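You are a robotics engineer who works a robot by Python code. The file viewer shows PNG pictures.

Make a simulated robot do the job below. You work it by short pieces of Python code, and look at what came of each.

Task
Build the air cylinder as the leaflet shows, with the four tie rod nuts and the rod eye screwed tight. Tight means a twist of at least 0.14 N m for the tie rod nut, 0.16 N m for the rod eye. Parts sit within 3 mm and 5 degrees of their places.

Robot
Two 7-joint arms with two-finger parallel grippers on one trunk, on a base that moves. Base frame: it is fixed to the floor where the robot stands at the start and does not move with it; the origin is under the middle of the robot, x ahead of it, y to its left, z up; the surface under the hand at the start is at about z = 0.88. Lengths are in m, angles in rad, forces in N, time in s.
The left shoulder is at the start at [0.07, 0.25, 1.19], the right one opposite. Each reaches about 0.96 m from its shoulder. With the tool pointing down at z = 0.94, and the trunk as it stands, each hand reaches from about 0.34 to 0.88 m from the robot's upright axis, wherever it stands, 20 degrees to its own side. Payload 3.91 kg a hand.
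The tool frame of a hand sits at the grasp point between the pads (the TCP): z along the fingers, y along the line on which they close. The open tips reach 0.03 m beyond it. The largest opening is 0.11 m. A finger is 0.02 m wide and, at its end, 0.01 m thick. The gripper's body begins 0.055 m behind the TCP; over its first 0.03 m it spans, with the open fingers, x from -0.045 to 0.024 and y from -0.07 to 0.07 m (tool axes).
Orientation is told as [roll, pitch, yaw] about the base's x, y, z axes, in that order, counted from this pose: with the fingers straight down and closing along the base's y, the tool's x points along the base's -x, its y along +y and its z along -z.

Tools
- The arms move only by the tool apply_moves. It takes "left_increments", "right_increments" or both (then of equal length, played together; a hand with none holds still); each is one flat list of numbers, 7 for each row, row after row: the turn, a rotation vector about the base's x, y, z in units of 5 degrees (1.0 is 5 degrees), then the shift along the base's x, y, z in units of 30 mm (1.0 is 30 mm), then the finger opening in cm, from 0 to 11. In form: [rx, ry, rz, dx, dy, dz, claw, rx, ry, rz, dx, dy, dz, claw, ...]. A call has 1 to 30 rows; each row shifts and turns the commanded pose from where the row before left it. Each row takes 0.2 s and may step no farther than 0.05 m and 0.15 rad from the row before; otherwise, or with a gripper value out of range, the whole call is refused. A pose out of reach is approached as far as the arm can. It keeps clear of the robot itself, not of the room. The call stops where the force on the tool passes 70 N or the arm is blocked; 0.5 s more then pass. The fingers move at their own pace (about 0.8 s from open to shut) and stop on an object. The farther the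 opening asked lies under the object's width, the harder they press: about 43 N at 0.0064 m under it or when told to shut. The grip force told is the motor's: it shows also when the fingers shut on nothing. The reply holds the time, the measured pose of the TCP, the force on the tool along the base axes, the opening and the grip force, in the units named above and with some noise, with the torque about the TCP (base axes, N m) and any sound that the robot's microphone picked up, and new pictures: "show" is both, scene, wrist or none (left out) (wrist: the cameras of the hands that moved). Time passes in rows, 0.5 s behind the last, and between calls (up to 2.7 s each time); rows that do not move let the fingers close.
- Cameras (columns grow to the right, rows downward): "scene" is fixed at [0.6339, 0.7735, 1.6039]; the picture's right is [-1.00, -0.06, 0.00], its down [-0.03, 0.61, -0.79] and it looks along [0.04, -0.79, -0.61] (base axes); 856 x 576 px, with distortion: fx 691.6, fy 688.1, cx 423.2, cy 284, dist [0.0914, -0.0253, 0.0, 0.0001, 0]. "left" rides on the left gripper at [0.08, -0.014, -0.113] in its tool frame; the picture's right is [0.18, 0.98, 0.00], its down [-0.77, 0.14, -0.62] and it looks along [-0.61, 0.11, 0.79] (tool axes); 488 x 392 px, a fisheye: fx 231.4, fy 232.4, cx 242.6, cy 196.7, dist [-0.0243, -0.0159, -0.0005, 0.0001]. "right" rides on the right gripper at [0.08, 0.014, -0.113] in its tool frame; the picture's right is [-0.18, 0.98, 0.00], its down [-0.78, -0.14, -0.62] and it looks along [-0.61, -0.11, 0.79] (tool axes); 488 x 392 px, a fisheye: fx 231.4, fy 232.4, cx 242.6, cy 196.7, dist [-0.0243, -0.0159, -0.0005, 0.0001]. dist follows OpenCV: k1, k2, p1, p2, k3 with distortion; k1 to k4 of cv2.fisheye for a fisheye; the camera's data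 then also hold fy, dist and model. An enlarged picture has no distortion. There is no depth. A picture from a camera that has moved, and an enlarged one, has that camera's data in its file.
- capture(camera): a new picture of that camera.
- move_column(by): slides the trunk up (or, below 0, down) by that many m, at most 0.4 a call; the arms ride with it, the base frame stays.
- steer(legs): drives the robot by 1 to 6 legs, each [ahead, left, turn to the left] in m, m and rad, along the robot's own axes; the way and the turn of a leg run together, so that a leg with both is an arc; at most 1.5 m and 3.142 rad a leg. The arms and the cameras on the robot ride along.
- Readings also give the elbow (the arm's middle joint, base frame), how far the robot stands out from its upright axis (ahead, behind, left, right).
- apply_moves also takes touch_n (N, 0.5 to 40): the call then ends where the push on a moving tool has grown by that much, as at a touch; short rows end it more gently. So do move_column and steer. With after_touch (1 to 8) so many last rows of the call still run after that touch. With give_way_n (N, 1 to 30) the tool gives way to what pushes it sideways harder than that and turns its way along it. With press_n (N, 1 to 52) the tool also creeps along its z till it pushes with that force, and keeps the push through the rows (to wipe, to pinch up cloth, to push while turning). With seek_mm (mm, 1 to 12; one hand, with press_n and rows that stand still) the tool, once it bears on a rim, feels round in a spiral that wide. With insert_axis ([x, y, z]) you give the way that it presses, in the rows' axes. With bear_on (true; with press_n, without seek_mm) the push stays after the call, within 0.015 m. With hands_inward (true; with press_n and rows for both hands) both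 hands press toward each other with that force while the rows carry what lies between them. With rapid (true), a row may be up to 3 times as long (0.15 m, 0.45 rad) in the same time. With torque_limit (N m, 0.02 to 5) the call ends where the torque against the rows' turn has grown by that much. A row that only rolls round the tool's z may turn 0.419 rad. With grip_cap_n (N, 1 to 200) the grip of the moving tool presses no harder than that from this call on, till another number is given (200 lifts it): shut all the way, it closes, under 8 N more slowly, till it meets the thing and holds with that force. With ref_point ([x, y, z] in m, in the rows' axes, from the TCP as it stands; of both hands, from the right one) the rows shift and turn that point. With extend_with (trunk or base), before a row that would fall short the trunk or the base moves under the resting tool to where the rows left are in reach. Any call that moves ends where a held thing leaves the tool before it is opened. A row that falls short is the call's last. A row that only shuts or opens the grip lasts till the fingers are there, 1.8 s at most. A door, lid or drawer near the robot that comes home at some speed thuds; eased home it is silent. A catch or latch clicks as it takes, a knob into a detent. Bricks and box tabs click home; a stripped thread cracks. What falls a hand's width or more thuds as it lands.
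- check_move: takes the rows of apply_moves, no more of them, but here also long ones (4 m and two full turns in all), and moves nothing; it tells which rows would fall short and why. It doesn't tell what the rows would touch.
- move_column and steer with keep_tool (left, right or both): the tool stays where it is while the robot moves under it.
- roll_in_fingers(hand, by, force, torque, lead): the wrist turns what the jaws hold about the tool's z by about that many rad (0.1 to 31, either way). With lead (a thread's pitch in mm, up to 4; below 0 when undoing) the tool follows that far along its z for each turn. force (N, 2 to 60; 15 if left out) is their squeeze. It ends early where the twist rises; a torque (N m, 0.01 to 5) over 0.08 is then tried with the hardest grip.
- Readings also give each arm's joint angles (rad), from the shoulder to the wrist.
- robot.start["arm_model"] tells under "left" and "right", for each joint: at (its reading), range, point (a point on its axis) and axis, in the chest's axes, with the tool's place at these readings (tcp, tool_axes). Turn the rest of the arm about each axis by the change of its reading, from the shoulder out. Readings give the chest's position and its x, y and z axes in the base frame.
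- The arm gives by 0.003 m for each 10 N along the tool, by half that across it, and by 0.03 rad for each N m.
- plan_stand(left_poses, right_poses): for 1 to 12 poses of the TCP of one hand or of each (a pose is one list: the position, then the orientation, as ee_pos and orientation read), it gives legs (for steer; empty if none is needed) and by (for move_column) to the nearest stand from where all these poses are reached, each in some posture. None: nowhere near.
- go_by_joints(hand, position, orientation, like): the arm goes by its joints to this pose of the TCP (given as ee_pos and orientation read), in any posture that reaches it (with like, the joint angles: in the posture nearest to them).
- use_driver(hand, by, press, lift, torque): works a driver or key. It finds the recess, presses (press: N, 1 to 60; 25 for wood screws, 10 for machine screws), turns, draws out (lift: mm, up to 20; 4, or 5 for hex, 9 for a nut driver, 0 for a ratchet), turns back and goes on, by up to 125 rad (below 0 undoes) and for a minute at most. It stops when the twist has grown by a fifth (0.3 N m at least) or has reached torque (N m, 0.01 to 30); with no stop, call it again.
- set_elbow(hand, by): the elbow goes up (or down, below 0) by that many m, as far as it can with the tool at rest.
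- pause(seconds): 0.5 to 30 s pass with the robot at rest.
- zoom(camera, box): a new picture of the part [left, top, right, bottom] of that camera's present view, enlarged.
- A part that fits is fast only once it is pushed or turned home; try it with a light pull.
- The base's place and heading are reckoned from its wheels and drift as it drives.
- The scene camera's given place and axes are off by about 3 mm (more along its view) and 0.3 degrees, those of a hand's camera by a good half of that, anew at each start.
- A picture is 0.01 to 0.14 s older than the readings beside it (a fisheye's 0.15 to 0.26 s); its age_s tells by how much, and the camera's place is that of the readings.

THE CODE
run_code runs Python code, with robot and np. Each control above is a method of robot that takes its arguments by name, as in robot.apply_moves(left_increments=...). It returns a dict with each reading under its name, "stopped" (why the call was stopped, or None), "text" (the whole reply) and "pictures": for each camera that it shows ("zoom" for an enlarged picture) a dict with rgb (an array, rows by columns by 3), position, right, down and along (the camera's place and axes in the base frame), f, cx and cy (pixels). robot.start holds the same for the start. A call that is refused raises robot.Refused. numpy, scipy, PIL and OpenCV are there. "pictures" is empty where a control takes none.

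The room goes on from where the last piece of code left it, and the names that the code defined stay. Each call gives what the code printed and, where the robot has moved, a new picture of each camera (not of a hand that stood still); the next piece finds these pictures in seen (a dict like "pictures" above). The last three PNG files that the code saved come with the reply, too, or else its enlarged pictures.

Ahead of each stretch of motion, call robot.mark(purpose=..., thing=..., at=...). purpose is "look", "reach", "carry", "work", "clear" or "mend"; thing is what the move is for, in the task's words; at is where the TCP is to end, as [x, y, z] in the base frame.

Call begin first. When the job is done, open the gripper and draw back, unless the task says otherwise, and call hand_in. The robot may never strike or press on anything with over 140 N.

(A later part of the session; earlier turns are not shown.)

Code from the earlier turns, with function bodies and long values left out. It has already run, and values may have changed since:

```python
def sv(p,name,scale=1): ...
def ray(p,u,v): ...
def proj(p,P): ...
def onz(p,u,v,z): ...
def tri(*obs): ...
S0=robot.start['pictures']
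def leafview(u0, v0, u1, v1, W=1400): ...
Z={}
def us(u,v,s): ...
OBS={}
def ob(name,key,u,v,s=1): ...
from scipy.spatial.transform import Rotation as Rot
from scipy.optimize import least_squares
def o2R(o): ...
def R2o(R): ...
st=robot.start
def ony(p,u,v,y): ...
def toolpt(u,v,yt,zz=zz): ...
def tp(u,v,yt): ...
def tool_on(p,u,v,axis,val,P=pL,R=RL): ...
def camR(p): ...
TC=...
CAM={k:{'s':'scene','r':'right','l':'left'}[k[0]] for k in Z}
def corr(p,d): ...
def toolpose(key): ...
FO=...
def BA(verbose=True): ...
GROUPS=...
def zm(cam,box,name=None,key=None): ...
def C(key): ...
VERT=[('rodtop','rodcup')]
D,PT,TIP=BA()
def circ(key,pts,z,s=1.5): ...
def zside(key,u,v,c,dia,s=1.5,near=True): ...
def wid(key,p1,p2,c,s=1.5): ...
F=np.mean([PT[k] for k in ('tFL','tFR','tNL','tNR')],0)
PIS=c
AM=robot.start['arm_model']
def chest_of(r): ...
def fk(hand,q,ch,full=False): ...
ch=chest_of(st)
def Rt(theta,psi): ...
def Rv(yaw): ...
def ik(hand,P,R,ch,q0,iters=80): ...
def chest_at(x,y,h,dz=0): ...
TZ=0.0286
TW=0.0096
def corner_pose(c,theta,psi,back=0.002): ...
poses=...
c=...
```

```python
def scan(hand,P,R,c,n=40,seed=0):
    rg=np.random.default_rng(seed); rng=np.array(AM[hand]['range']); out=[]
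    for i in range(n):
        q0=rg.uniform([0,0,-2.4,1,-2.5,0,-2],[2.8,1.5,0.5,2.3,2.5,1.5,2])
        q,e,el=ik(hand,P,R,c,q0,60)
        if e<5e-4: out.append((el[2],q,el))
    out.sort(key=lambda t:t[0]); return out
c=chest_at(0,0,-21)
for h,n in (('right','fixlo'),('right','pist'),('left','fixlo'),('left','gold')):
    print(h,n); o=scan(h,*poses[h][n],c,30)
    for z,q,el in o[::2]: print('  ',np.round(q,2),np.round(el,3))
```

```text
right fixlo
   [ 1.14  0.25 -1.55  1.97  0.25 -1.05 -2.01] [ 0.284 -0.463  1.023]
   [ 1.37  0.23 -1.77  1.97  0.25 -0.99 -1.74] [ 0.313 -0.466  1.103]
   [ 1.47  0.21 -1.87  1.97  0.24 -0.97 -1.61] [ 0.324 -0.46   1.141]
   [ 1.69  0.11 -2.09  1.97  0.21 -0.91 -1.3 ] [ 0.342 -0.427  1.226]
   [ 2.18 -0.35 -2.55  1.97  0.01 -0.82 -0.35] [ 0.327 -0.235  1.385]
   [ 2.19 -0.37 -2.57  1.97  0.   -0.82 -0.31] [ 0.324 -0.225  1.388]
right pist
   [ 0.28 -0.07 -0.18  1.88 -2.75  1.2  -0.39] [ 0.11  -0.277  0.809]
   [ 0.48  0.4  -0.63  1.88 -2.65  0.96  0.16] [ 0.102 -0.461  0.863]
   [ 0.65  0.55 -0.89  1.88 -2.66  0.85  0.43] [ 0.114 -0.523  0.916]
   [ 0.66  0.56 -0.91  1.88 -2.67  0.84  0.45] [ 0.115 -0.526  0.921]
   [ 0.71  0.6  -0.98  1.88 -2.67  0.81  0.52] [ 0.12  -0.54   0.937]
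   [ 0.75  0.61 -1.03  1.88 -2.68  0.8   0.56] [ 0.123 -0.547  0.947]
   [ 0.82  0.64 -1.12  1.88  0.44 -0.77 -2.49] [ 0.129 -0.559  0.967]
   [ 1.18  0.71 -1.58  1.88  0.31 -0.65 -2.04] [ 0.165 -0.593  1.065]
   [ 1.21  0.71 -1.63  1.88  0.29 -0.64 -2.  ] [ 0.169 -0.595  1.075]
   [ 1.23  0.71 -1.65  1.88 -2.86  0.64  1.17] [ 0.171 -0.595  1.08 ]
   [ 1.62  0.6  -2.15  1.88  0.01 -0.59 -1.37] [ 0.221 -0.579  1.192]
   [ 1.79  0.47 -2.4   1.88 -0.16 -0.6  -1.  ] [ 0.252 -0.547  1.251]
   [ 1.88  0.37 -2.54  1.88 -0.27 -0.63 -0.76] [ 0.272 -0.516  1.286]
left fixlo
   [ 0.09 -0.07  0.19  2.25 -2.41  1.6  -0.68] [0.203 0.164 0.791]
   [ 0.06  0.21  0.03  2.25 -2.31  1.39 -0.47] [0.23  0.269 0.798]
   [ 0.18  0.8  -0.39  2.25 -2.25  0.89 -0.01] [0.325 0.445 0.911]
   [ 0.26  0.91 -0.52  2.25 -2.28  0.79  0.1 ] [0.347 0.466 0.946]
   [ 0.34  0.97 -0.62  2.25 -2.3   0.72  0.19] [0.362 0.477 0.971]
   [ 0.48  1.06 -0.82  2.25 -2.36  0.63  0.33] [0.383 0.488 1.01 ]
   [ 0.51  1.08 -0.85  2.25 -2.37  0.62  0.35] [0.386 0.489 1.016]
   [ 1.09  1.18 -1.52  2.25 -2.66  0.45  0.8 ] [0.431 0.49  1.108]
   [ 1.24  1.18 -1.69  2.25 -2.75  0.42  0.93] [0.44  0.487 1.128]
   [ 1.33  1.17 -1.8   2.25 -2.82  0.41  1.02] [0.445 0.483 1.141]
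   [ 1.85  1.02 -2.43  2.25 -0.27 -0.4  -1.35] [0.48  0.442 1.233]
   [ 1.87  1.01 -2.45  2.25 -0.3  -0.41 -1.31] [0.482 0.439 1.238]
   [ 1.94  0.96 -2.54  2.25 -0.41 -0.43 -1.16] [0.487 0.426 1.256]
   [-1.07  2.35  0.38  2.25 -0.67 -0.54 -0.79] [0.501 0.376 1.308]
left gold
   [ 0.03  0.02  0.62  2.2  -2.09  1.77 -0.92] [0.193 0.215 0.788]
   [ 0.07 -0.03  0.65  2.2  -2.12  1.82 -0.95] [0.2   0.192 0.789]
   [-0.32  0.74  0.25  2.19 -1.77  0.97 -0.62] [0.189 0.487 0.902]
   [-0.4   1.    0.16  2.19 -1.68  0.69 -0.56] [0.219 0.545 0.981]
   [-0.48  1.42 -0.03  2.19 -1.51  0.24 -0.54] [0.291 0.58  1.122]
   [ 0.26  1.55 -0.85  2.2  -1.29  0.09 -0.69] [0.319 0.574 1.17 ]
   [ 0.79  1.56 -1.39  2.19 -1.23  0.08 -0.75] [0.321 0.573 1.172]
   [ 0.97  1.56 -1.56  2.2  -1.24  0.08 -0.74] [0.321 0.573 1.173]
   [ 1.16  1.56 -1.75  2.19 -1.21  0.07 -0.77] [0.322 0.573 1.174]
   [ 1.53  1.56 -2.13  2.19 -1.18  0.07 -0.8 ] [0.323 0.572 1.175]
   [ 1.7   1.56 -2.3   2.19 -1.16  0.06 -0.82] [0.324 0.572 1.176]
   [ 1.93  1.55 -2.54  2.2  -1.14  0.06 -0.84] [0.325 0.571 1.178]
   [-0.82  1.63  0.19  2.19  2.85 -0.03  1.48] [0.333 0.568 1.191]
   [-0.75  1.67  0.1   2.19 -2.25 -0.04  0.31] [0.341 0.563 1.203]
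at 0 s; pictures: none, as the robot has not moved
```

```python
LAST={}
def show(r,hands=('left','right')):
    global LAST
    LAST=r
    print('t',r.get('time_s'),'stopped:',r.get('stopped'))
    for h in hands:
        if h+'_ee_pos' in r: print(h,np.array(r[h+'_ee_pos']),np.array(r[h+'_orientation']),'F',r[h+'_ft_force'],'T',r[h+'_torque'],'w',r[h+'_grip_width'],'g',r[h+'_finger_force'],'\n   q',r[h+'_joint angles'],'el',r[h+'_elbow'])
    known=('time_s','left_','right_','trunk travel','robot x','stands out','chest ')
    ex=[l for l in r['text'].split('\n') if l.strip() and not l.startswith(known)]
    if ex: print('  >>',' | '.join(ex))
robot.mark(purpose='reach',thing='air cylinder parts (face the bench so that all are in reach)',at=[0.577,-0.004,1.258])
r=robot.steer(legs=[[0,0,-0.35]])
print(r['text']); LAST=r
```

```text
time_s: 1.6
left_ee_pos: [0.5776, -0.0103, 1.2599]
left_orientation: [-0.001, 0.002, -0.359]
left_ft_force: [0.7, 0.3, -0.5]
left_torque: [-0.02, 0.02, -0.02]
left_grip_width: 0.1101
left_finger_force: 0.1
left_joint angles: [1.861, 0.677, -1.265, 1.695, -1.26, 2.012, -2.018]
left_elbow: [0.5278, 0.3183, 1.2864]
right_ee_pos: [0.357, -0.3519, 1.1965]
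right_orientation: [0.0, 0.003, -0.362]
right_ft_force: [-0.4, 0.1, -0.4]
right_torque: [-0.04, 0.02, -0.01]
right_grip_width: 0.1101
right_finger_force: 0.2
right_joint angles: [1.66, 0.796, -1.094, 2.053, -1.243, 2.011, -1.796]
right_elbow: [0.1513, -0.618, 1.2264]
trunk travel left (down, up): [-0.625, 0.315]
robot x, y, heading: [-0.0009, 0.0013, -0.362]
stands out: [0.598, 0.29, 0.567, 0.604]
chest position: [0.0037, -0.0015, 1.1898]
chest axes: [[0.9354, -0.3535, -0.0039], [0.3535, 0.9354, -0.0005], [0.0038, -0.001, 1.0]]
at 2 s; pictures: scene, right, left
```

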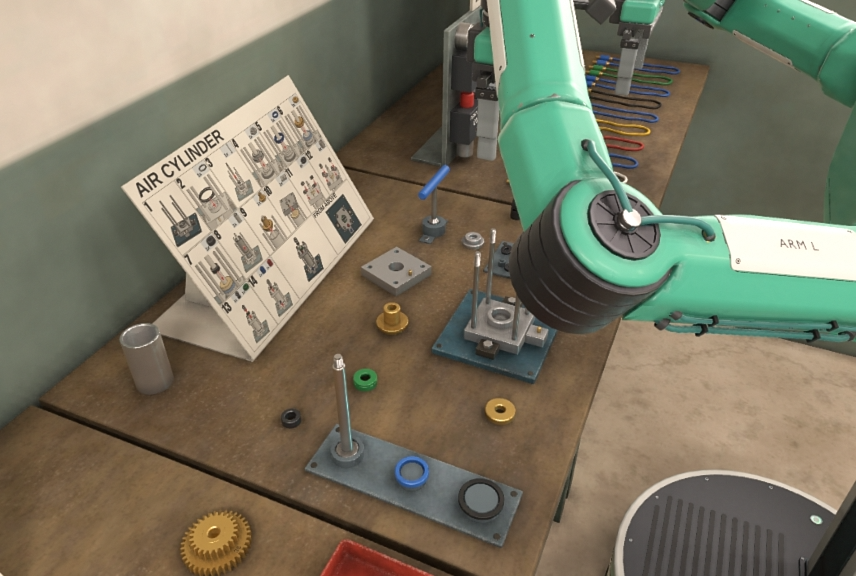

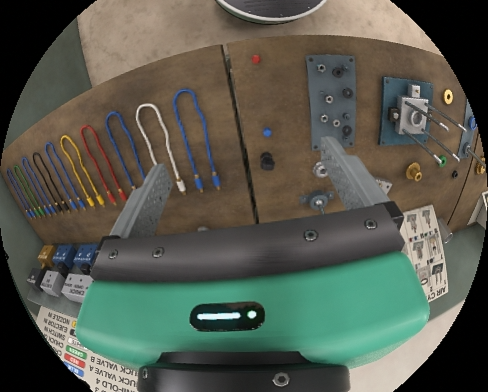

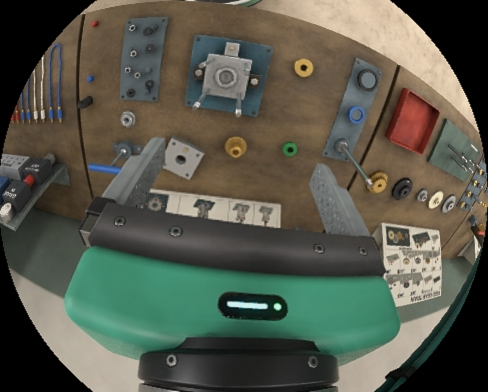

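```python
print([ (k,Z[k]['position']) for k in Z if CAM[k]=='left'])
for i in range(4):
    r=robot.capture(camera='left'); p=r['pictures']['left']; print(list(r.keys()),p['position'],p['along'],p['right'])
print(seen['left']['position'],seen['left']['along'], LAST['pictures'].keys())
def zat(cam,P,half,key,name=None,s=2,ref=None):
    "zoom on world point P, half-size in px of the camera"
    ref=ref or robot.capture(camera=cam)['pictures'][cam]
    u,v=proj(corr(ref,D[cam]),P)[0]
    hx,hy=(half,half) if cam!='scene' else (half*1.486,half)
    W,H=(488,392) if cam!='scene' else (856,576)
    p=zm(cam,[max(0,u-hx),max(0,v-hy),min(W,u+hx),min(H,v+hy)],None,key)
    if name: sv(p,name,s)
    return p
zat('left',[F[0],F[1],0.95],48,'l4','a.png')
zat('left',[0.47,-0.21,0.89],48,'l5','b.png')
zat('right',[0.47,-0.21,0.89],52,'r5','c.png')
```

```text
[('l_base', array([0.4649, 0.1786, 1.3719])), ('l1', array([0.4649, 0.1786, 1.3719])), ('lf1', array([0.4649, 0.1786, 1.3719])), ('lf2', array([0.4649, 0.1786, 1.3719])), ('l2', array([0.4649, 0.1786, 1.3719])), ('l3', array([0.4649, 0.1786, 1.3719])), ('L', array([0.4649, 0.1786, 1.3719]))]
['stopped', 'text', 'taken', 'pictures'] [0.4991 0.0041 1.371 ] [ 0.6039 -0.1122 -0.7891] [ 0.1811  0.9834 -0.0012]
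['stopped', 'text', 'taken', 'pictures'] [0.4991 0.0041 1.371 ] [ 0.6039 -0.1122 -0.7891] [ 0.1811  0.9834 -0.0012]
['stopped', 'text', 'taken', 'pictures'] [0.4991 0.0041 1.371 ] [ 0.6039 -0.1122 -0.7891] [ 0.1811  0.9834 -0.0012]
['stopped', 'text', 'taken', 'pictures'] [0.4991 0.0041 1.371 ] [ 0.6039 -0.1122 -0.7891] [ 0.1811  0.9834 -0.0012]
[0.4991 0.0041 1.371 ] [ 0.6039 -0.1122 -0.7891] dict_keys(['scene'])
at 2 s; pictures: a.png, b.png, c.png
```

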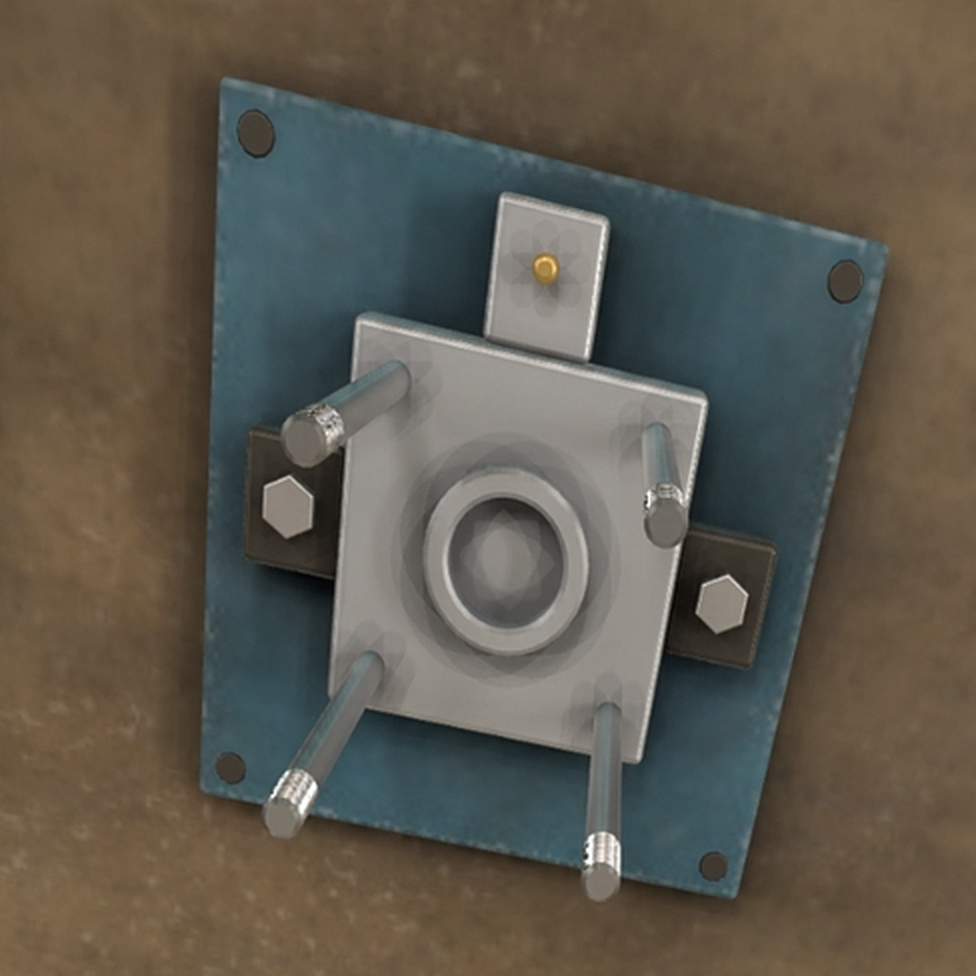

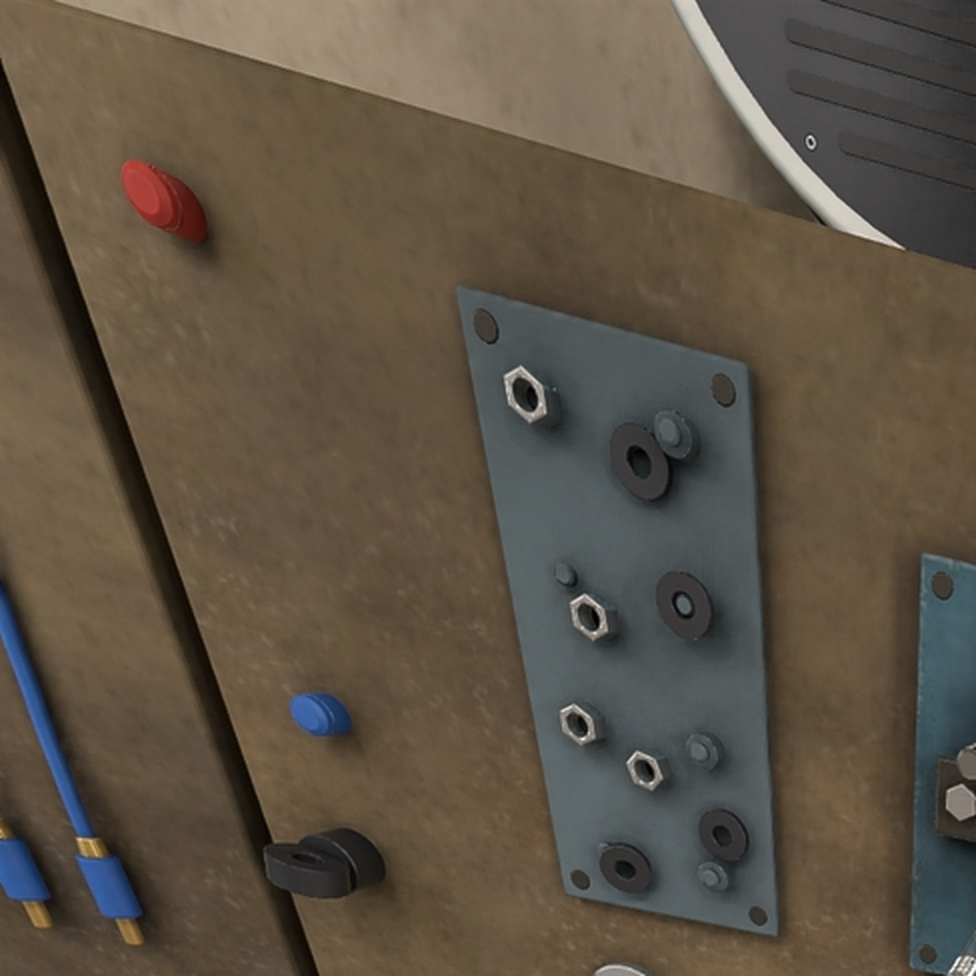

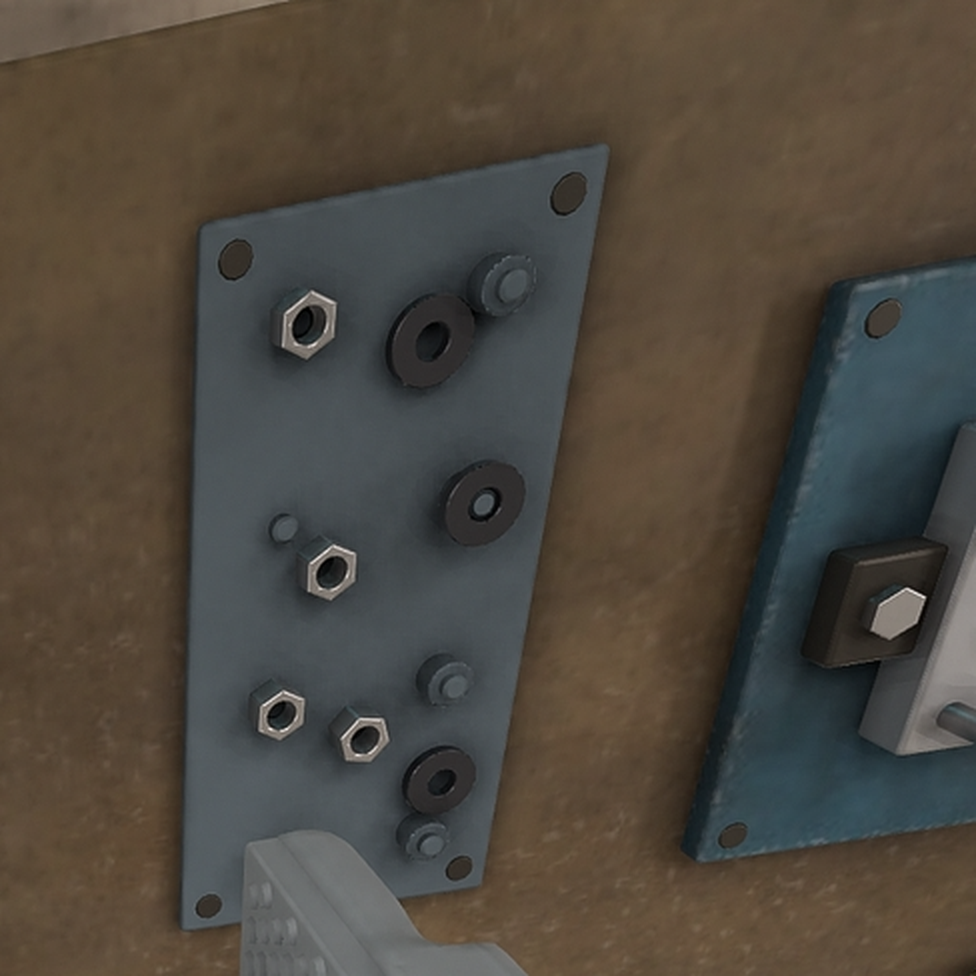

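```python
for n,q in dict(pNR=(256,133.5),pNL=(845.5,281),pFR=(230.5,767.5),pFL=(713,866),pin=(545,268),hexR=(287.5,507),hexL=(722,604),tNR=(303.5,441),tNL=(665,525),tFR=(281,819),tFL=(600.5,882),boss=(507,564)).items(): ob(n,'l4',*q,2)
for n,q in dict(trNR=(486,326.5),trNL=(723.5,389),trFR=(580,879),trFL=(758,915.5),pegW=(683,604),pegN=(668,431),pegF=(709,876),red=(141,187),bluecap=(310,713),n1=(525,395),n2=(589,617),n3=(577,724),n4=(645,771),w1=(638,461),w3=(722,835),w4=(624,869)).items(): ob(n,'l5',*q,2)
for n,q in dict(trNR=(235.5,259),trNL=(568.5,192.5),trFR=(208,906),trFL=(458,867),pegW=(484,503),pegN=(513,285),pegF=(428,845),n1=(310,324),n2=(332,572),n3=(282,714),n4=(365,737),w1=(433,341),w3=(441,781),pNR=(883,317.5),pFR=(733,835),hexR=(899,613)).items(): ob(n,'r5',*q,2)
for n,q in dict(n1=(423,211),n2=(428,529),n3=(360,683),n4=(450,748),w1=(567,299),w3=(537,834),w4=(366,886)).items(): ob(n,'r2',*q,2)
for n,q in dict(w4=(600,261),w3=(634,417),n4=(785,336)).items(): ob(n,'s2',*q,1.5)
ob('n1','s9',1029,762,1.5); ob('red','r_tray',141,118); ob('bluecap','r_tray',153.5,359.5)
OBS['pist']=[o for o in OBS['pist'] if o[0]!='l1']; ob('pist','r_mid',135,181.5)
GROUPS.append(['n1','n2','n3','n4']); GROUPS.append(['w1','w3'])
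# stations: a hand pose at which pictures were taken
def stkey(k): return (CAM[k],)+tuple(np.round(Z[k]['position'],4))
STA={}
def addsta(hand,pic,r,pre=False,cmd=None):
    STA[(hand,)+tuple(np.round(pic['position'],4))]=dict(hand=hand,cp=np.array(pic['position']),cR=camR(pic),p=np.array(r[hand+'_ee_pos']),R=o2R(r[hand+'_orientation']),pre=pre,cmd=cmd)
addsta('left',Z['L'],st,True);addsta('right',Z['R'],st,True);addsta('left',Z['l4'],LAST);addsta('right',Z['r5'],LAST)
def bearing(k,u,v):
    p=dict(Z[k]); p.update(position=np.zeros(3),right=[1,0,0],down=[0,1,0],along=[0,0,1]); return ray(p,u,v)[1]
NOM={'left':np.array([.08,-.014,-.113]),'right':np.array([.08,.014,-.113])}
rv=lambda v:Rot.from_rotvec(v).as_matrix()
lg=lambda M:Rot.from_matrix(M).as_rotvec()
CAL={}
def BA2(verbose=True,sp=0.0006):
    names=[n for n,o in OBS.items() if len({stkey(k) for k,_,_ in o})>1]
    I={n:i for i,n in enumerate(names)}
    X0=[PT[n] if n in PT else tri(*[(C(k),u,v) for k,u,v in OBS[n]])[0] for n in names]
    used={stkey(k) for n in names for k,_,_ in OBS[n]}
    sk=[s for s in STA if s in used]; SI={s:i+1 for i,s in enumerate(sk)}
    ci=lambda k: 0 if CAM[k]=='scene' else SI[stkey(k)]
    oi=np.array([(I[n],ci(k)) for n in names for k,u,v in OBS[n]]); ob_=np.array([bearing(k,u,v) for n in names for k,u,v in OBS[n]])
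    fb=[bearing(k,u,v) for k,hk,sx,y,u,v in FO]
    n0=6+12+12+3+2
    x0=np.r_[np.zeros(n0-2),.0286,.0096,np.zeros(6*len(sk)),np.ravel(X0)]
    sR=camR(Z['S'])
    def unpack(x):
        sc=(np.array(Z['S']['position'])+sR@x[:3],sR@rv(x[3:6]))
        T={h:(NOM[h]+x[6+6*i:9+6*i],TC[h][1]@rv(x[9+6*i:12+6*i])) for i,h in enumerate(('left','right'))}
        Dd={h:x[18+6*i:24+6*i] for i,h in enumerate(('left','right'))}
        Rz=rv([0,0,x[32]]); tz=np.array([x[30],x[31],0])
        tools=[];cams=[sc];r=[]
        for i,s in enumerate(sk):
            S=STA[s];d=x[n0+6*i:n0+6*i+6]; A,b=(Rz,tz) if S['pre'] else (np.eye(3),np.zeros(3))
            p=A@S['p']+b+d[:3];R=rv(d[3:])@A@S['R']; tools.append((p,R)); t,Rc=T[S['hand']]; cp,cR=p+R@t,R@Rc; cams.append((cp,cR))
            dd=Dd[S['hand']]
            r+=list(d/np.array([sp]*3+[.0012]*3))
            r+=list((A@(S['cp']+S['cR']@dd[:3])+b-cp)/sp)+list(lg(A@S['cR']@rv(dd[3:])@cR.T)/.001)
        return T,Dd,tools,cams,r
    def res(x):
        T,Dd,tools,cams,r=unpack(x); X=x[n0+6*len(sk):].reshape(-1,3)
        cp=np.array([c[0] for c in cams])[oi[:,1]];cR=np.array([c[1] for c in cams])[oi[:,1]]
        d=np.einsum('nij,nj->ni',cR,ob_); v=X[oi[:,0]]-cp; e=v-d*(v*d).sum(1)[:,None]
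        r=list((e/.00025).ravel())+r
        for (k,hk,sx,y,u,v),b in zip(FO,fb):
            p,R=tools[ci(hk)-1];P=p+R@np.array([sx*x[34],y,x[33]]);o,Rc=cams[ci(k)];d=Rc@b; r+=list(((P-o)-d*((P-o)@d))/.0002)
        r+=list(x[:6]/np.array([.004,.004,.006,.005,.005,.005]))+list(x[6:18]/np.array(([.0015]*3+[.005]*3)*2))+list(x[18:30]/np.array([.0017,.0017,.0025,.003,.003,.003]*2))+list(x[30:33]/np.array([.004,.004,.01]))
        for grp in GROUPS:
            zs=[X[I[n],2] for n in grp if n in I]
            if len(zs)>1: r+=list((np.array(zs)-np.mean(zs))/0.00015)
        for a,b in VERT:
            if a in I and b in I: r+=list((X[I[a],:2]-X[I[b],:2])/0.0002)
        return np.array(r)
    s=least_squares(res,x0,loss='soft_l1',f_scale=1.5,x_scale=0.001,max_nfev=25); x=s.x
    T,Dd,tools,cams,_=unpack(x)
    D['scene']=x[:6];D.update(Dd);PT.update(zip(names,x[n0+6*len(sk):].reshape(-1,3)));CAL.update(T=T,tip=x[33:35])
    for i,k in enumerate(sk): STA[k]['fit']=cams[i+1];STA[k]['tool']=tools[i]
    if verbose:
        print('scene',x[:3]*1e3,np.degrees(x[3:6]),'drift',x[30:33],'tip',x[33:35],'rms',np.sqrt(np.mean(s.fun**2)))
        for i,h in enumerate(('left','right')): print(h,'T',T[h][0]*1e3,np.degrees(x[9+6*i:12+6*i]),'D',Dd[h][:3]*1e3,np.degrees(Dd[h][3:]))
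        for i,k in enumerate(sk):
            S=STA[k]; q=corr(dict(position=S['cp'],right=S['cR'][:,0],down=S['cR'][:,1],along=S['cR'][:,2]),Dd[S['hand']])
            print(S['hand'],S['p'],'tool-read',np.round(x[n0+6*i:n0+6*i+3]*1e3,2),np.round(x[n0+6*i+3:n0+6*i+6]*1e3,1),'cam-read',np.round((cams[i+1][0]-q['position'])*1e3,2), '' if S['cmd'] is None else ('tool-cmd',np.round((tools[i][0]-S['cmd'][0])*1e3,2),np.round(lg(tools[i][1]@S['cmd'][1].T)*1e3,1)))
        e=np.linalg.norm(s.fun[:3*len(oi)].reshape(-1,3),axis=1)*.25
        allo=[(n,k) for n in names for k,u,v in OBS[n]]
        print('worst',[(allo[i],round(float(e[i]),2)) for i in np.argsort(-e)[:6]],'median',np.median(e))
def C(key):
    if CAM[key]!='scene' and 'fit' in STA.get(stkey(key),{}):
        q=dict(Z[key]); p,R=STA[stkey(key)]['fit']; q['position']=p; q['right'],q['down'],q['along']=R.T; return q
    return corr(Z[key],D[CAM[key]])
import time;t0=time.time();BA2();print(time.time()-t0)
for n in PT: print(n,PT[n],end='; ')
```

```text
scene [-2.341  -3.2904 13.5718] [-0.1194  0.34    0.3494] drift [ 0.0008  0.0015 -0.0085] tip [0.0282 0.0096] rms 0.6625594714601487
left T [  79.5613  -13.4238 -114.5425] [-0.1877 -0.1778 -0.07  ] D [ 0.9004  0.512  -1.7891] [-0.177  -0.0023 -0.1854]
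right T [  76.0734   13.3979 -109.9601] [-0.0114  0.2396 -0.0122] D [-0.2963  1.3532  4.0325] [0.0038 0.1703 0.048 ]
left [0.5437 0.1941 1.2585] tool-read [-0.08 -1.21  0.02] [-0.7  0.8  2.5] cam-read [ 2.57 -2.25 -0.4 ] 
right [ 0.4576 -0.2039  1.1969] tool-read [-0.05  0.3   0.03] [-0.   0.6 -0.9] cam-read [-0.87 -1.4  -0.03] 
left [ 0.5776 -0.0103  1.2599] tool-read [-0.26 -0.03 -1.26] [ 0.3 -0.9 -1.2] cam-read [-0.27  0.03  0.57] 
right [ 0.357  -0.3519  1.1965] tool-read [0.32 0.63 0.79] [ 0.5 -0.8  0.4] cam-read [ 0.14 -0.52 -0.  ] 
worst [(('red', 'l5'), 0.9), (('pist', 's2'), 0.9), (('pegF', 'r5'), 0.78), (('pist', 'r_mid'), 0.73), (('pin', 'l1'), 0.54), (('pegW', 'r2'), 0.49)] median 0.173131135693873
3.919525384902954
pFL [0.6496 0.0014 0.8943]; pNL [0.5184 0.0528 0.8944]; pNR [ 0.467  -0.0784  0.8943]; pin [ 0.5028 -0.0167  0.9205]; hexL [0.5788 0.0133 0.9131]; hexR [ 0.5382 -0.0903  0.9131]; tFL [ 0.5994 -0.0201  1.0509]; tFR [ 0.5762 -0.0794  1.0509]; tNL [0.5404 0.0029 1.0508]; tNR [ 0.5172 -0.0562  1.0509]; trFR [ 0.5383 -0.2828  0.8883]; pegW [ 0.455  -0.1796  0.9016]; pegF [ 0.5471 -0.2158  0.9011]; pist [ 0.5956 -0.2902  0.8973]; hpin [ 0.7027 -0.1644  0.909 ]; hR [ 0.6837 -0.1906  0.9   ]; hF [ 0.7314 -0.2328  0.9   ]; hL [ 0.7734 -0.185   0.9   ]; hN [ 0.7256 -0.1428  0.9   ]; bush [ 0.7241 -0.052   0.9218]; drvS [ 0.6814 -0.2977  0.8865]; gold [0.5638 0.1202 0.8922]; trFL [ 0.5681 -0.2068  0.8882]; trNR [ 0.3701 -0.2165  0.8882]; trNL [ 0.3997 -0.1406  0.8883]; pegN [ 0.4087 -0.1613  0.9012]; t2NR [0.5534 0.2504 0.8883]; t2NL [0.5759 0.3077 0.8883]; sealpeg [0.5929 0.2679 0.9014]; blue [0.676  0.2348 0.9051]; t2FL [0.7994 0.2195 0.8882]; rodtop [0.7593 0.2026 1.0598]; rodcup [0.7592 0.2024 0.9014]; green [0.752  0.0717 0.8956]; bump [0.8423 0.1458 0.894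 ]; boss [ 0.5583 -0.038   0.9261]; pFR [ 0.5982 -0.13    0.8943]; red [ 0.3256 -0.3043  0.8975]; bluecap [ 0.4593 -0.3548  0.8967]; n1 [ 0.3908 -0.2074  0.9001]; n2 [ 0.4517 -0.2194  0.9001]; n3 [ 0.4831 -0.2438  0.9001]; n4 [ 0.5033 -0.2243  0.9001]; w1 [ 0.4126 -0.1791  0.8932]; w3 [ 0.5328 -0.2059  0.8931]; w4 [ 0.5375 -0.2557  0.8953];
at 2 s; pictures: none, as the robot has not moved
```

```python
from scipy.spatial.transform import Slerp
ch2=chest_of(LAST); ch2=(ch2[0]+np.array([.0042,-.0016,-.003]),ch2[1])
print(fk('left',LAST['left_joint angles'],ch2)[0],LAST['left_ee_pos'])
F=np.mean([PT[k] for k in ('tFL','tFR','tNL','tNR')],0)
AY=np.degrees(np.arctan2(*((PT['tFL']+PT['tFR']-PT['tNL']-PT['tNR'])[1::-1]))); print(F,AY)
TZ=0.0284;TH=63
def cp_(xy,z,psi,back=0.0035,th=None): return corner_pose([xy[0],xy[1],z],th or TH,psi,back)
def simseq(hand,q,seq,c=None):
    c=c or ch2
    P0,R0_=fk(hand,q,c)
    for n,(P,R) in seq:
        N=int(max(np.linalg.norm(P-P0)/0.03,np.linalg.norm(lg(R@R0_.T))/0.1))+1; mj6=9;mx=0;me=0
        for i in range(1,N+1):
            q2,e,el=ik(hand,P0+(P-P0)*i/N,rv(lg(R@R0_.T)*i/N)@R0_,c,q,20); mx=max(mx,np.abs(q2-q).max()); q=q2; mj6=min(mj6,abs(q[5]));me=max(me,e)
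        print(f'{n:8s}',np.round(q,2),np.round(el,2),'min|j6| %.2f maxstep %.2f err %.4f'%(mj6,mx,me)); P0,R0_=P,R
    return q
dL=AY-45
seqL=[('seal+',cp_(PT['sealpeg'],.95,-30)),('seal',cp_(PT['sealpeg'],.896,-30)),('up',cp_([.58,.1],1.07,-50)),('fixhi',cp_(F,1.07,dL)),('fixlo',cp_(F,.915,dL)),('fixhi',cp_(F,1.07,dL)),
 ('rod',cp_(PT['rodcup'],1.025,-35)),('fix',cp_(F,1.23,dL)),('fix',cp_(F,1.05,dL)),('blue',cp_(PT['blue'],.896,-35)),('fixhi',cp_(F,1.1,dL)),('fixlo',cp_(F,.935,dL)),('gold',cp_(PT['gold'],.884,-35)),('fixhi',cp_(F,1.1,dL)),('bump',cp_(PT['bump'],.884,-5)),('fixhi',cp_(F,1.1,dL)),('barrel',cp_([1.049,.081],.955,-10)),('fixhi',cp_(F,1.17,dL)),('fixlo',cp_(F,.99,dL))]
q=np.array(LAST['left_joint angles']); print('A'); simseq('left',q,seqL)
o=scan('left',*seqL[0][1],ch2,30)
for z,qq,el in o: print(np.round(qq,2),np.round(el,2))
```

```text
[ 0.5768 -0.0098  1.2594] [0.5776, -0.0103, 1.2599]
[ 0.5583 -0.0382  1.0509] -21.376555842655215
A
seal+    [ 1.82  1.97 -2.19  2.34 -2.64  0.37  0.82] [0.17 0.61 1.14] min|j6| 0.24 maxstep 0.27 err 0.0002
seal     [ 2.02  1.99 -2.49  2.27 -2.86  0.32  0.91] [0.17 0.6  1.11] min|j6| 0.32 maxstep 0.15 err 0.0000
up       [ 1.89  1.61 -1.92  2.44 -2.16  0.56  0.64] [0.31 0.58 1.18] min|j6| 0.34 maxstep 0.10 err 0.0000
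fixhi    [ 1.85  1.21 -1.91  2.35 -2.25  0.46  0.79] [0.43 0.5  1.22] min|j6| 0.46 maxstep 0.08 err 0.0000
fixlo    [ 1.2   1.17 -1.67  2.24 -2.86  0.38  1.01] [0.44 0.49 1.12] min|j6| 0.38 maxstep 0.19 err 0.0000
fixhi    [ 1.72  1.22 -1.77  2.35 -2.21  0.5   0.73] [0.43 0.5  1.21] min|j6| 0.40 maxstep 0.11 err 0.0000
rod      [ 1.69  1.5  -1.85  1.96 -2.14  0.38  0.58] [0.34 0.56 1.19] min|j6| 0.38 maxstep 0.05 err 0.0000
fix      [ 2.02  1.18 -1.59  2.26 -1.62  0.73  0.48] [0.43 0.49 1.26] min|j6| 0.42 maxstep 0.05 err 0.0000
fix      [ 1.65  1.22 -1.75  2.35 -2.29  0.49  0.76] [0.43 0.5  1.19] min|j6| 0.49 maxstep 0.13 err 0.0000
blue     [ 2.1   1.68 -2.57  2.07 -2.86  0.22  1.1 ] [0.28 0.59 1.16] min|j6| 0.22 maxstep 0.69 err 0.0107
fixhi    [ 2.29  1.12 -2.33  2.35 -2.29  0.35  0.98] [0.42 0.49 1.3 ] min|j6| 0.24 maxstep 0.10 err 0.0050
fixlo    [ 1.36  1.17 -1.8   2.26 -2.86  0.38  1.08] [0.44 0.49 1.15] min|j6| 0.36 maxstep 0.24 err 0.0000
gold     [-0.39  0.91 -0.03  2.39 -2.86  0.72  0.6 ] [0.2  0.53 0.95] min|j6| 0.46 maxstep 0.42 err 0.0000
fixhi    [ 0.71  0.94 -0.47  2.35 -2.01  1.07  0.29] [0.43 0.44 1.01] min|j6| 0.75 maxstep 0.14 err 0.0000
bump     [ 1.52  1.05 -1.96  1.69 -2.86  0.84  1.67] [0.47 0.46 1.13] min|j6| 0.84 maxstep 1.13 err 0.0310
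fixhi    [ 0.73  0.97 -0.51  2.35 -2.01  1.04  0.31] [0.43 0.45 1.02] min|j6| 0.94 maxstep 1.38 err 0.0318
barrel   [ 1.06  0.45 -0.57  0.8  -2.77  0.65  0.38] [0.52 0.25 1.02] min|j6| 0.65 maxstep 0.18 err 0.0001
fixhi    [ 0.91  0.89 -0.45  2.32 -1.89  1.22  0.34] [0.47 0.42 1.04] min|j6| 0.73 maxstep 0.18 err 0.0001
fixlo    [ 0.42  0.95 -0.51  2.32 -2.19  0.85  0.19] [0.38 0.47 0.97] min|j6| 0.85 maxstep 0.09 err 0.0000
[ 0.06  0.07  0.87  2.34 -2.27  1.62 -0.6 ] [0.21 0.23 0.79]
[ 0.14  0.01  0.92  2.34 -2.31  1.7  -0.67] [0.23 0.2  0.79]
[-0.05  0.17  0.81  2.34 -2.22  1.5  -0.5 ] [0.18 0.29 0.79]
[-0.48  0.62  0.65  2.34 -2.13  0.96 -0.11] [0.12 0.48 0.9 ]
[ 2.65  2.5  -2.49  2.34 -2.13  0.94 -0.1 ] [0.12 0.49 0.9 ]
[-0.68  0.82  0.66  2.34 -2.17  0.73  0.08] [0.12 0.54 0.97]
[ 2.45  2.31 -2.48  2.34 -2.18  0.72  0.09] [0.12 0.55 0.98]
[-0.73  0.86  0.66  2.34 -2.19  0.69  0.13] [0.12 0.55 0.99]
[-0.77  0.9   0.67  2.34 -2.21  0.65  0.18] [0.12 0.56 1.01]
[ 2.28  2.18 -2.44  2.34 -2.26  0.58  0.27] [0.13 0.58 1.03]
[-0.9   0.99  0.72  2.34 -2.28  0.55  0.31] [0.13 0.58 1.04]
[ 2.08  2.07 -2.35  2.34 -2.4   0.46  0.5 ] [0.15 0.6  1.09]
[ 1.92  2.   -2.26  2.34 -2.55  0.39  0.7 ] [0.16 0.6  1.12]
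[ 1.83  1.97 -2.2   2.34 -2.64  0.37  0.82] [0.16 0.61 1.14]
[ 1.77  1.96 -2.16  2.34 -2.7   0.35  0.88] [0.17 0.61 1.15]
[ 1.75  1.95 -2.14  2.34 -2.72  0.35  0.91] [0.17 0.61 1.15]
[ 1.61  1.92 -2.05  2.34 -2.86  0.33  1.08] [0.18 0.61 1.17]
[ 1.61  1.92 -2.05  2.34 -2.86  0.33  1.08] [0.18 0.61 1.17]
[ 1.61  1.92 -2.05  2.34 -2.86  0.33  1.08] [0.18 0.61 1.17]
[ 1.61  1.92 -2.04  2.34 -2.86  0.33  1.08] [0.18 0.61 1.17]
[ 1.56  1.91 -2.01  2.34  0.23 -0.32 -2.  ] [0.18 0.61 1.18]
[ 1.29  1.88 -1.8   2.34 -0.03 -0.32 -1.69] [0.2  0.61 1.21]
[ 1.67 -0.12  2.09  2.34  2.57  2.   -2.42] [0.52 0.04 1.22]
[ 1.67 -0.12  2.09  2.34  2.57  2.   -2.42] [0.52 0.04 1.22]
[ 1.71 -0.1   2.11  2.34  2.54  1.98 -2.46] [0.52 0.05 1.23]
[ 1.01  1.87 -1.58  2.34  2.86  0.33  1.75] [0.21 0.6  1.24]
[ 0.81  1.88 -1.42  2.34 -0.43 -0.35 -1.22] [0.23 0.6  1.26]
[ 1.85 -0.    2.21  2.34  2.42  1.86 -2.61] [0.53 0.08 1.29]
[2.96 1.02 2.4  2.34 2.19 0.68 2.69] [0.33 0.52 1.38]
at 2 s; pictures: none, as the robot has not moved
```

```python
dR=AY+45
seqR=[('pist+',cp_(PT['pist'],.95,15)),('pist',cp_(PT['pist'],.884,15)),('fixhi',cp_(F,1.1,dR)),('fixlo',cp_(F,.93,dR))]
for dz in (0,0.1,0.18):
    c=(ch2[0]+[0,0,dz],ch2[1]); print('dz',dz)
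    q,e,el=ik('left',*seqL[0][1],c,[1.2,1.6,-1.7,2.3,0,-.5,-1.6]); simseq('left',q,seqL,c)
    q,e,el=ik('right',*seqR[0][1],c,[1.3,.7,-1.7,1.9,0,-.7,-1.6]); simseq('right',q,seqR,c)
```

```text
dz 0
seal+    [ 1.21  1.88 -1.74  2.34 -0.11 -0.32 -1.6 ] [0.2  0.6  1.22] min|j6| 0.32 maxstep 0.00 err 0.0000
seal     [ 1.42  1.82 -2.06  2.27 -0.42 -0.34 -1.38] [0.22 0.6  1.19] min|j6| 0.33 maxstep 0.16 err 0.0000
up       [ 1.03  1.61 -1.07  2.44  0.96 -0.53 -2.46] [0.31 0.58 1.19] min|j6| 0.34 maxstep 0.19 err 0.0000
fixhi    [ 1.1   1.19 -1.07  2.35  1.05 -0.7  -2.65] [0.43 0.49 1.12] min|j6| 0.57 maxstep 0.09 err 0.0000
fixlo    [ 0.75  1.14 -1.16  2.24  0.59 -0.47 -2.56] [0.41 0.49 1.06] min|j6| 0.47 maxstep 0.08 err 0.0000
fixhi    [ 1.11  1.19 -1.09  2.35  1.04 -0.7  -2.64] [0.43 0.5  1.12] min|j6| 0.50 maxstep 0.08 err 0.0000
rod      [ 0.99  1.5  -1.11  1.96  1.03 -0.43 -2.63] [0.34 0.56 1.17] min|j6| 0.43 maxstep 0.05 err 0.0000
fix      [ 1.43  1.09 -0.91  2.26  1.44 -1.01 -2.7 ] [0.47 0.46 1.17] min|j6| 0.46 maxstep 0.06 err 0.0000
fix      [ 1.04  1.18 -1.07  2.35  0.99 -0.68 -2.64] [0.43 0.5  1.11] min|j6| 0.68 maxstep 0.09 err 0.0000
blue     [ 0.63  1.61 -1.19  2.06 -0.34 -0.25 -1.36] [0.31 0.58 1.19] min|j6| 0.25 maxstep 0.20 err 0.0001
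fixhi    [ 1.01  1.14 -0.87  2.35  1.14 -0.83 -2.71] [0.43 0.48 1.1 ] min|j6| 0.25 maxstep 0.21 err 0.0001
fixlo    [ 0.65  1.12 -0.98  2.26  0.72 -0.54 -2.69] [0.4  0.49 1.04] min|j6| 0.54 maxstep 0.07 err 0.0000
gold     [-0.11  1.35 -0.52  2.39 -0.16 -0.69 -1.79] [0.3  0.57 1.09] min|j6| 0.55 maxstep 0.16 err 0.0000
fixhi    [ 0.89  1.09 -0.72  2.35  1.14 -0.9  -2.75] [0.43 0.48 1.07] min|j6| 0.67 maxstep 0.17 err 0.0000
bump     [ 0.54  0.86 -0.63  1.7   0.11 -0.95 -2.11] [0.4  0.43 0.96] min|j6| 0.84 maxstep 0.09 err 0.0000
fixhi    [ 0.9   1.09 -0.73  2.35  1.14 -0.89 -2.75] [0.43 0.48 1.08] min|j6| 0.84 maxstep 0.09 err 0.0000
barrel   [ 1.11  0.51 -0.77  0.8   0.45 -0.62 -2.64] [0.53 0.26 1.04] min|j6| 0.62 maxstep 0.18 err 0.0001
fixhi    [ 1.05  1.03 -0.65  2.32  1.28 -1.06 -2.74] [0.46 0.45 1.09] min|j6| 0.69 maxstep 0.18 err 0.0001
fixlo    [ 0.62  1.09 -0.77  2.32  0.9  -0.7  -2.79] [0.4  0.49 1.03] min|j6| 0.70 maxstep 0.08 err 0.0000
pist+    [ 1.49  0.73 -1.83  1.97  0.26 -0.63 -1.78] [ 0.18 -0.61  1.16] min|j6| 0.63 maxstep 0.00 err 0.0001
pist     [ 1.33  0.71 -1.8   1.89  0.09 -0.6  -1.72] [ 0.18 -0.6   1.11] min|j6| 0.60 maxstep 0.06 err 0.0000
fixhi    [ 1.72  0.26 -1.65  2.06  0.6  -1.03 -1.74] [ 0.31 -0.47  1.24] min|j6| 0.65 maxstep 0.05 err 0.0000
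fixlo    [ 1.41  0.24 -1.83  1.98  0.16 -0.98 -1.64] [ 0.32 -0.47  1.12] min|j6| 0.98 maxstep 0.08 err 0.0000
dz 0.1
seal+    [ 1.17  1.71 -1.98  2.19 -0.8  -0.45 -1.01] [0.26 0.59 1.29] min|j6| 0.45 maxstep 0.00 err 0.0000
seal     [ 1.15  1.59 -2.09  2.09 -0.99 -0.56 -0.82] [0.3  0.58 1.27] min|j6| 0.50 maxstep 0.11 err 0.0000
up       [ 1.31  1.55 -1.69  2.38  0.34 -0.4  -2.07] [0.32 0.57 1.28] min|j6| 0.37 maxstep 0.21 err 0.0001
fixhi    [ 1.38  1.2  -1.72  2.3   0.5  -0.42 -2.23] [0.44 0.49 1.25] min|j6| 0.41 maxstep 0.07 err 0.0000
fixlo    [ 0.86  1.08 -1.52  2.08 -0.05 -0.3  -2.  ] [0.42 0.47 1.15] min|j6| 0.30 maxstep 0.11 err 0.0000
fixhi    [ 1.4   1.2  -1.74  2.3   0.49 -0.42 -2.21] [0.44 0.49 1.26] min|j6| 0.32 maxstep 0.10 err 0.0000
rod      [ 1.3   1.44 -1.69  1.89  0.38 -0.24 -2.03] [0.36 0.55 1.27] min|j6| 0.24 maxstep 0.05 err 0.0000
fix      [ 1.78  1.22 -1.64  2.34  1.19 -0.6  -2.55] [0.43 0.5  1.32] min|j6| 0.26 maxstep 0.10 err 0.0000
fix      [ 1.29  1.19 -1.67  2.28  0.44 -0.41 -2.22] [0.44 0.49 1.24] min|j6| 0.41 maxstep 0.13 err 0.0000
blue     [ 0.43  1.45 -1.17  1.9  -0.87 -0.31 -0.94] [0.33 0.56 1.23] min|j6| 0.28 maxstep 0.16 err 0.0000
fixhi    [ 1.3   1.21 -1.53  2.32  0.71 -0.49 -2.41] [0.43 0.5  1.25] min|j6| 0.27 maxstep 0.18 err 0.0001
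fixlo    [ 0.81  1.1  -1.43  2.11  0.14 -0.32 -2.19] [0.42 0.48 1.15] min|j6| 0.32 maxstep 0.11 err 0.0000
gold     [ 0.1   1.25 -0.93  2.19 -0.53 -0.65 -1.52] [0.31 0.55 1.15] min|j6| 0.37 maxstep 0.15 err 0.0000
fixhi    [ 1.02  1.19 -1.21  2.32  0.81 -0.57 -2.57] [0.42 0.5  1.21] min|j6| 0.54 maxstep 0.17 err 0.0000
bump     [ 0.59  0.88 -0.92  1.54 -0.08 -0.79 -1.78] [0.41 0.43 1.07] min|j6| 0.56 maxstep 0.11 err 0.0000
fixhi    [ 1.03  1.19 -1.22  2.32  0.81 -0.56 -2.56] [0.42 0.5  1.21] min|j6| 0.56 maxstep 0.11 err 0.0000
barrel   [ 1.13  0.47 -1.1   0.59  0.49 -0.37 -2.4 ] [0.53 0.25 1.14] min|j6| 0.37 maxstep 0.23 err 0.0001
fixhi    [ 1.17  1.2  -1.16  2.35  1.04 -0.68 -2.62] [0.43 0.5  1.23] min|j6| 0.45 maxstep 0.24 err 0.0001
fixlo    [ 0.76  1.13 -1.23  2.2   0.49 -0.42 -2.49] [0.41 0.49 1.15] min|j6| 0.42 maxstep 0.10 err 0.0000
pist+    [ 1.26  0.7  -1.8   1.84 -0.01 -0.58 -1.67] [ 0.18 -0.59  1.19] min|j6| 0.58 maxstep 0.00 err 0.0001
pist     [ 1.11  0.66 -1.75  1.73 -0.18 -0.53 -1.62] [ 0.17 -0.58  1.14] min|j6| 0.53 maxstep 0.06 err 0.0000
fixhi    [ 1.48  0.26 -1.71  2.03  0.34 -1.03 -1.74] [ 0.32 -0.47  1.25] min|j6| 0.57 maxstep 0.05 err 0.0000
fixlo    [ 1.18  0.24 -1.85  1.84 -0.06 -0.91 -1.64] [ 0.29 -0.46  1.13] min|j6| 0.91 maxstep 0.07 err 0.0000
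dz 0.18
seal+    [ 1.02  1.53 -2.02  2.03 -1.05 -0.62 -0.75] [0.32 0.57 1.34] min|j6| 0.62 maxstep 0.00 err 0.0001
seal     [ 0.95  1.41 -2.06  1.9  -1.13 -0.72 -0.64] [0.35 0.55 1.31] min|j6| 0.67 maxstep 0.07 err 0.0000
up       [ 1.34  1.46 -1.97  2.28 -0.3  -0.38 -1.55] [0.35 0.56 1.34] min|j6| 0.38 maxstep 0.18 err 0.0000
fixhi    [ 1.43  1.12 -2.01  2.2  -0.15 -0.36 -1.67] [0.46 0.47 1.33] min|j6| 0.36 maxstep 0.07 err 0.0000
fixlo    [ 0.84  0.99 -1.67  1.9  -0.68 -0.27 -1.42] [0.43 0.45 1.21] min|j6| 0.27 maxstep 0.10 err 0.0000
fixhi    [ 1.43  1.11 -2.01  2.2  -0.15 -0.36 -1.67] [0.46 0.47 1.33] min|j6| 0.30 maxstep 0.10 err 0.0000
rod      [ 1.15  1.36 -1.72  1.78 -0.41 -0.22 -1.28] [0.38 0.54 1.32] min|j6| 0.22 maxstep 0.05 err 0.0000
fix      [ 2.06  1.15 -2.23  2.35  0.61 -0.37 -2.05] [0.44 0.49 1.44] min|j6| 0.22 maxstep 0.10 err 0.0000
fix      [ 1.27  1.12 -1.88  2.17 -0.14 -0.35 -1.74] [0.45 0.47 1.3 ] min|j6| 0.35 maxstep 0.14 err 0.0000
blue     [ 0.47  1.31 -1.31  1.72 -1.19 -0.37 -0.67] [0.35 0.54 1.26] min|j6| 0.30 maxstep 0.12 err 0.0000
fixhi    [ 1.38  1.16 -1.87  2.25  0.15 -0.37 -1.95] [0.45 0.48 1.33] min|j6| 0.29 maxstep 0.14 err 0.0000
fixlo    [ 0.77  1.02 -1.54  1.95 -0.41 -0.25 -1.71] [0.42 0.46 1.21] min|j6| 0.25 maxstep 0.11 err 0.0000
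gold     [ 0.24  1.16 -1.19  1.99 -0.8  -0.65 -1.28] [0.33 0.53 1.2 ] min|j6| 0.31 maxstep 0.12 err 0.0000
fixhi    [ 1.13  1.17 -1.58  2.25  0.36 -0.4  -2.22] [0.43 0.49 1.29] min|j6| 0.40 maxstep 0.16 err 0.0000
bump     [ 0.65  0.82 -1.14  1.35 -0.27 -0.7  -1.5 ] [0.42 0.41 1.14] min|j6| 0.42 maxstep 0.11 err 0.0000
fixhi    [ 1.12  1.17 -1.57  2.25  0.37 -0.4  -2.23] [0.43 0.49 1.29] min|j6| 0.40 maxstep 0.11 err 0.0000
barrel   [ 1.17  0.27 -1.69  0.12  1.33 -0.06 -2.7 ] [0.52 0.16 1.21] min|j6| 0.06 maxstep 1.00 err 0.0050
fixhi    [ 1.2   1.21 -1.45  2.32  0.71 -0.5  -2.44] [0.43 0.5  1.31] min|j6| 0.25 maxstep 0.97 err 0.0001
fixlo    [ 0.7   1.07 -1.34  2.07  0.13 -0.3  -2.24] [0.41 0.48 1.21] min|j6| 0.30 maxstep 0.11 err 0.0000
pist+    [ 1.09  0.65 -1.76  1.7  -0.22 -0.51 -1.58] [ 0.17 -0.57  1.21] min|j6| 0.51 maxstep 0.00 err 0.0000
pist     [ 0.93  0.59 -1.68  1.55 -0.4  -0.44 -1.51] [ 0.16 -0.55  1.16] min|j6| 0.44 maxstep 0.06 err 0.0000
fixhi    [ 1.3   0.26 -1.75  1.97  0.15 -0.99 -1.74] [ 0.3  -0.47  1.26] min|j6| 0.49 maxstep 0.06 err 0.0000
fixlo    [ 1.01  0.23 -1.84  1.68 -0.23 -0.81 -1.62] [ 0.27 -0.44  1.15] min|j6| 0.81 maxstep 0.07 err 0.0000
at 2 s; pictures: none, as the robot has not moved
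```

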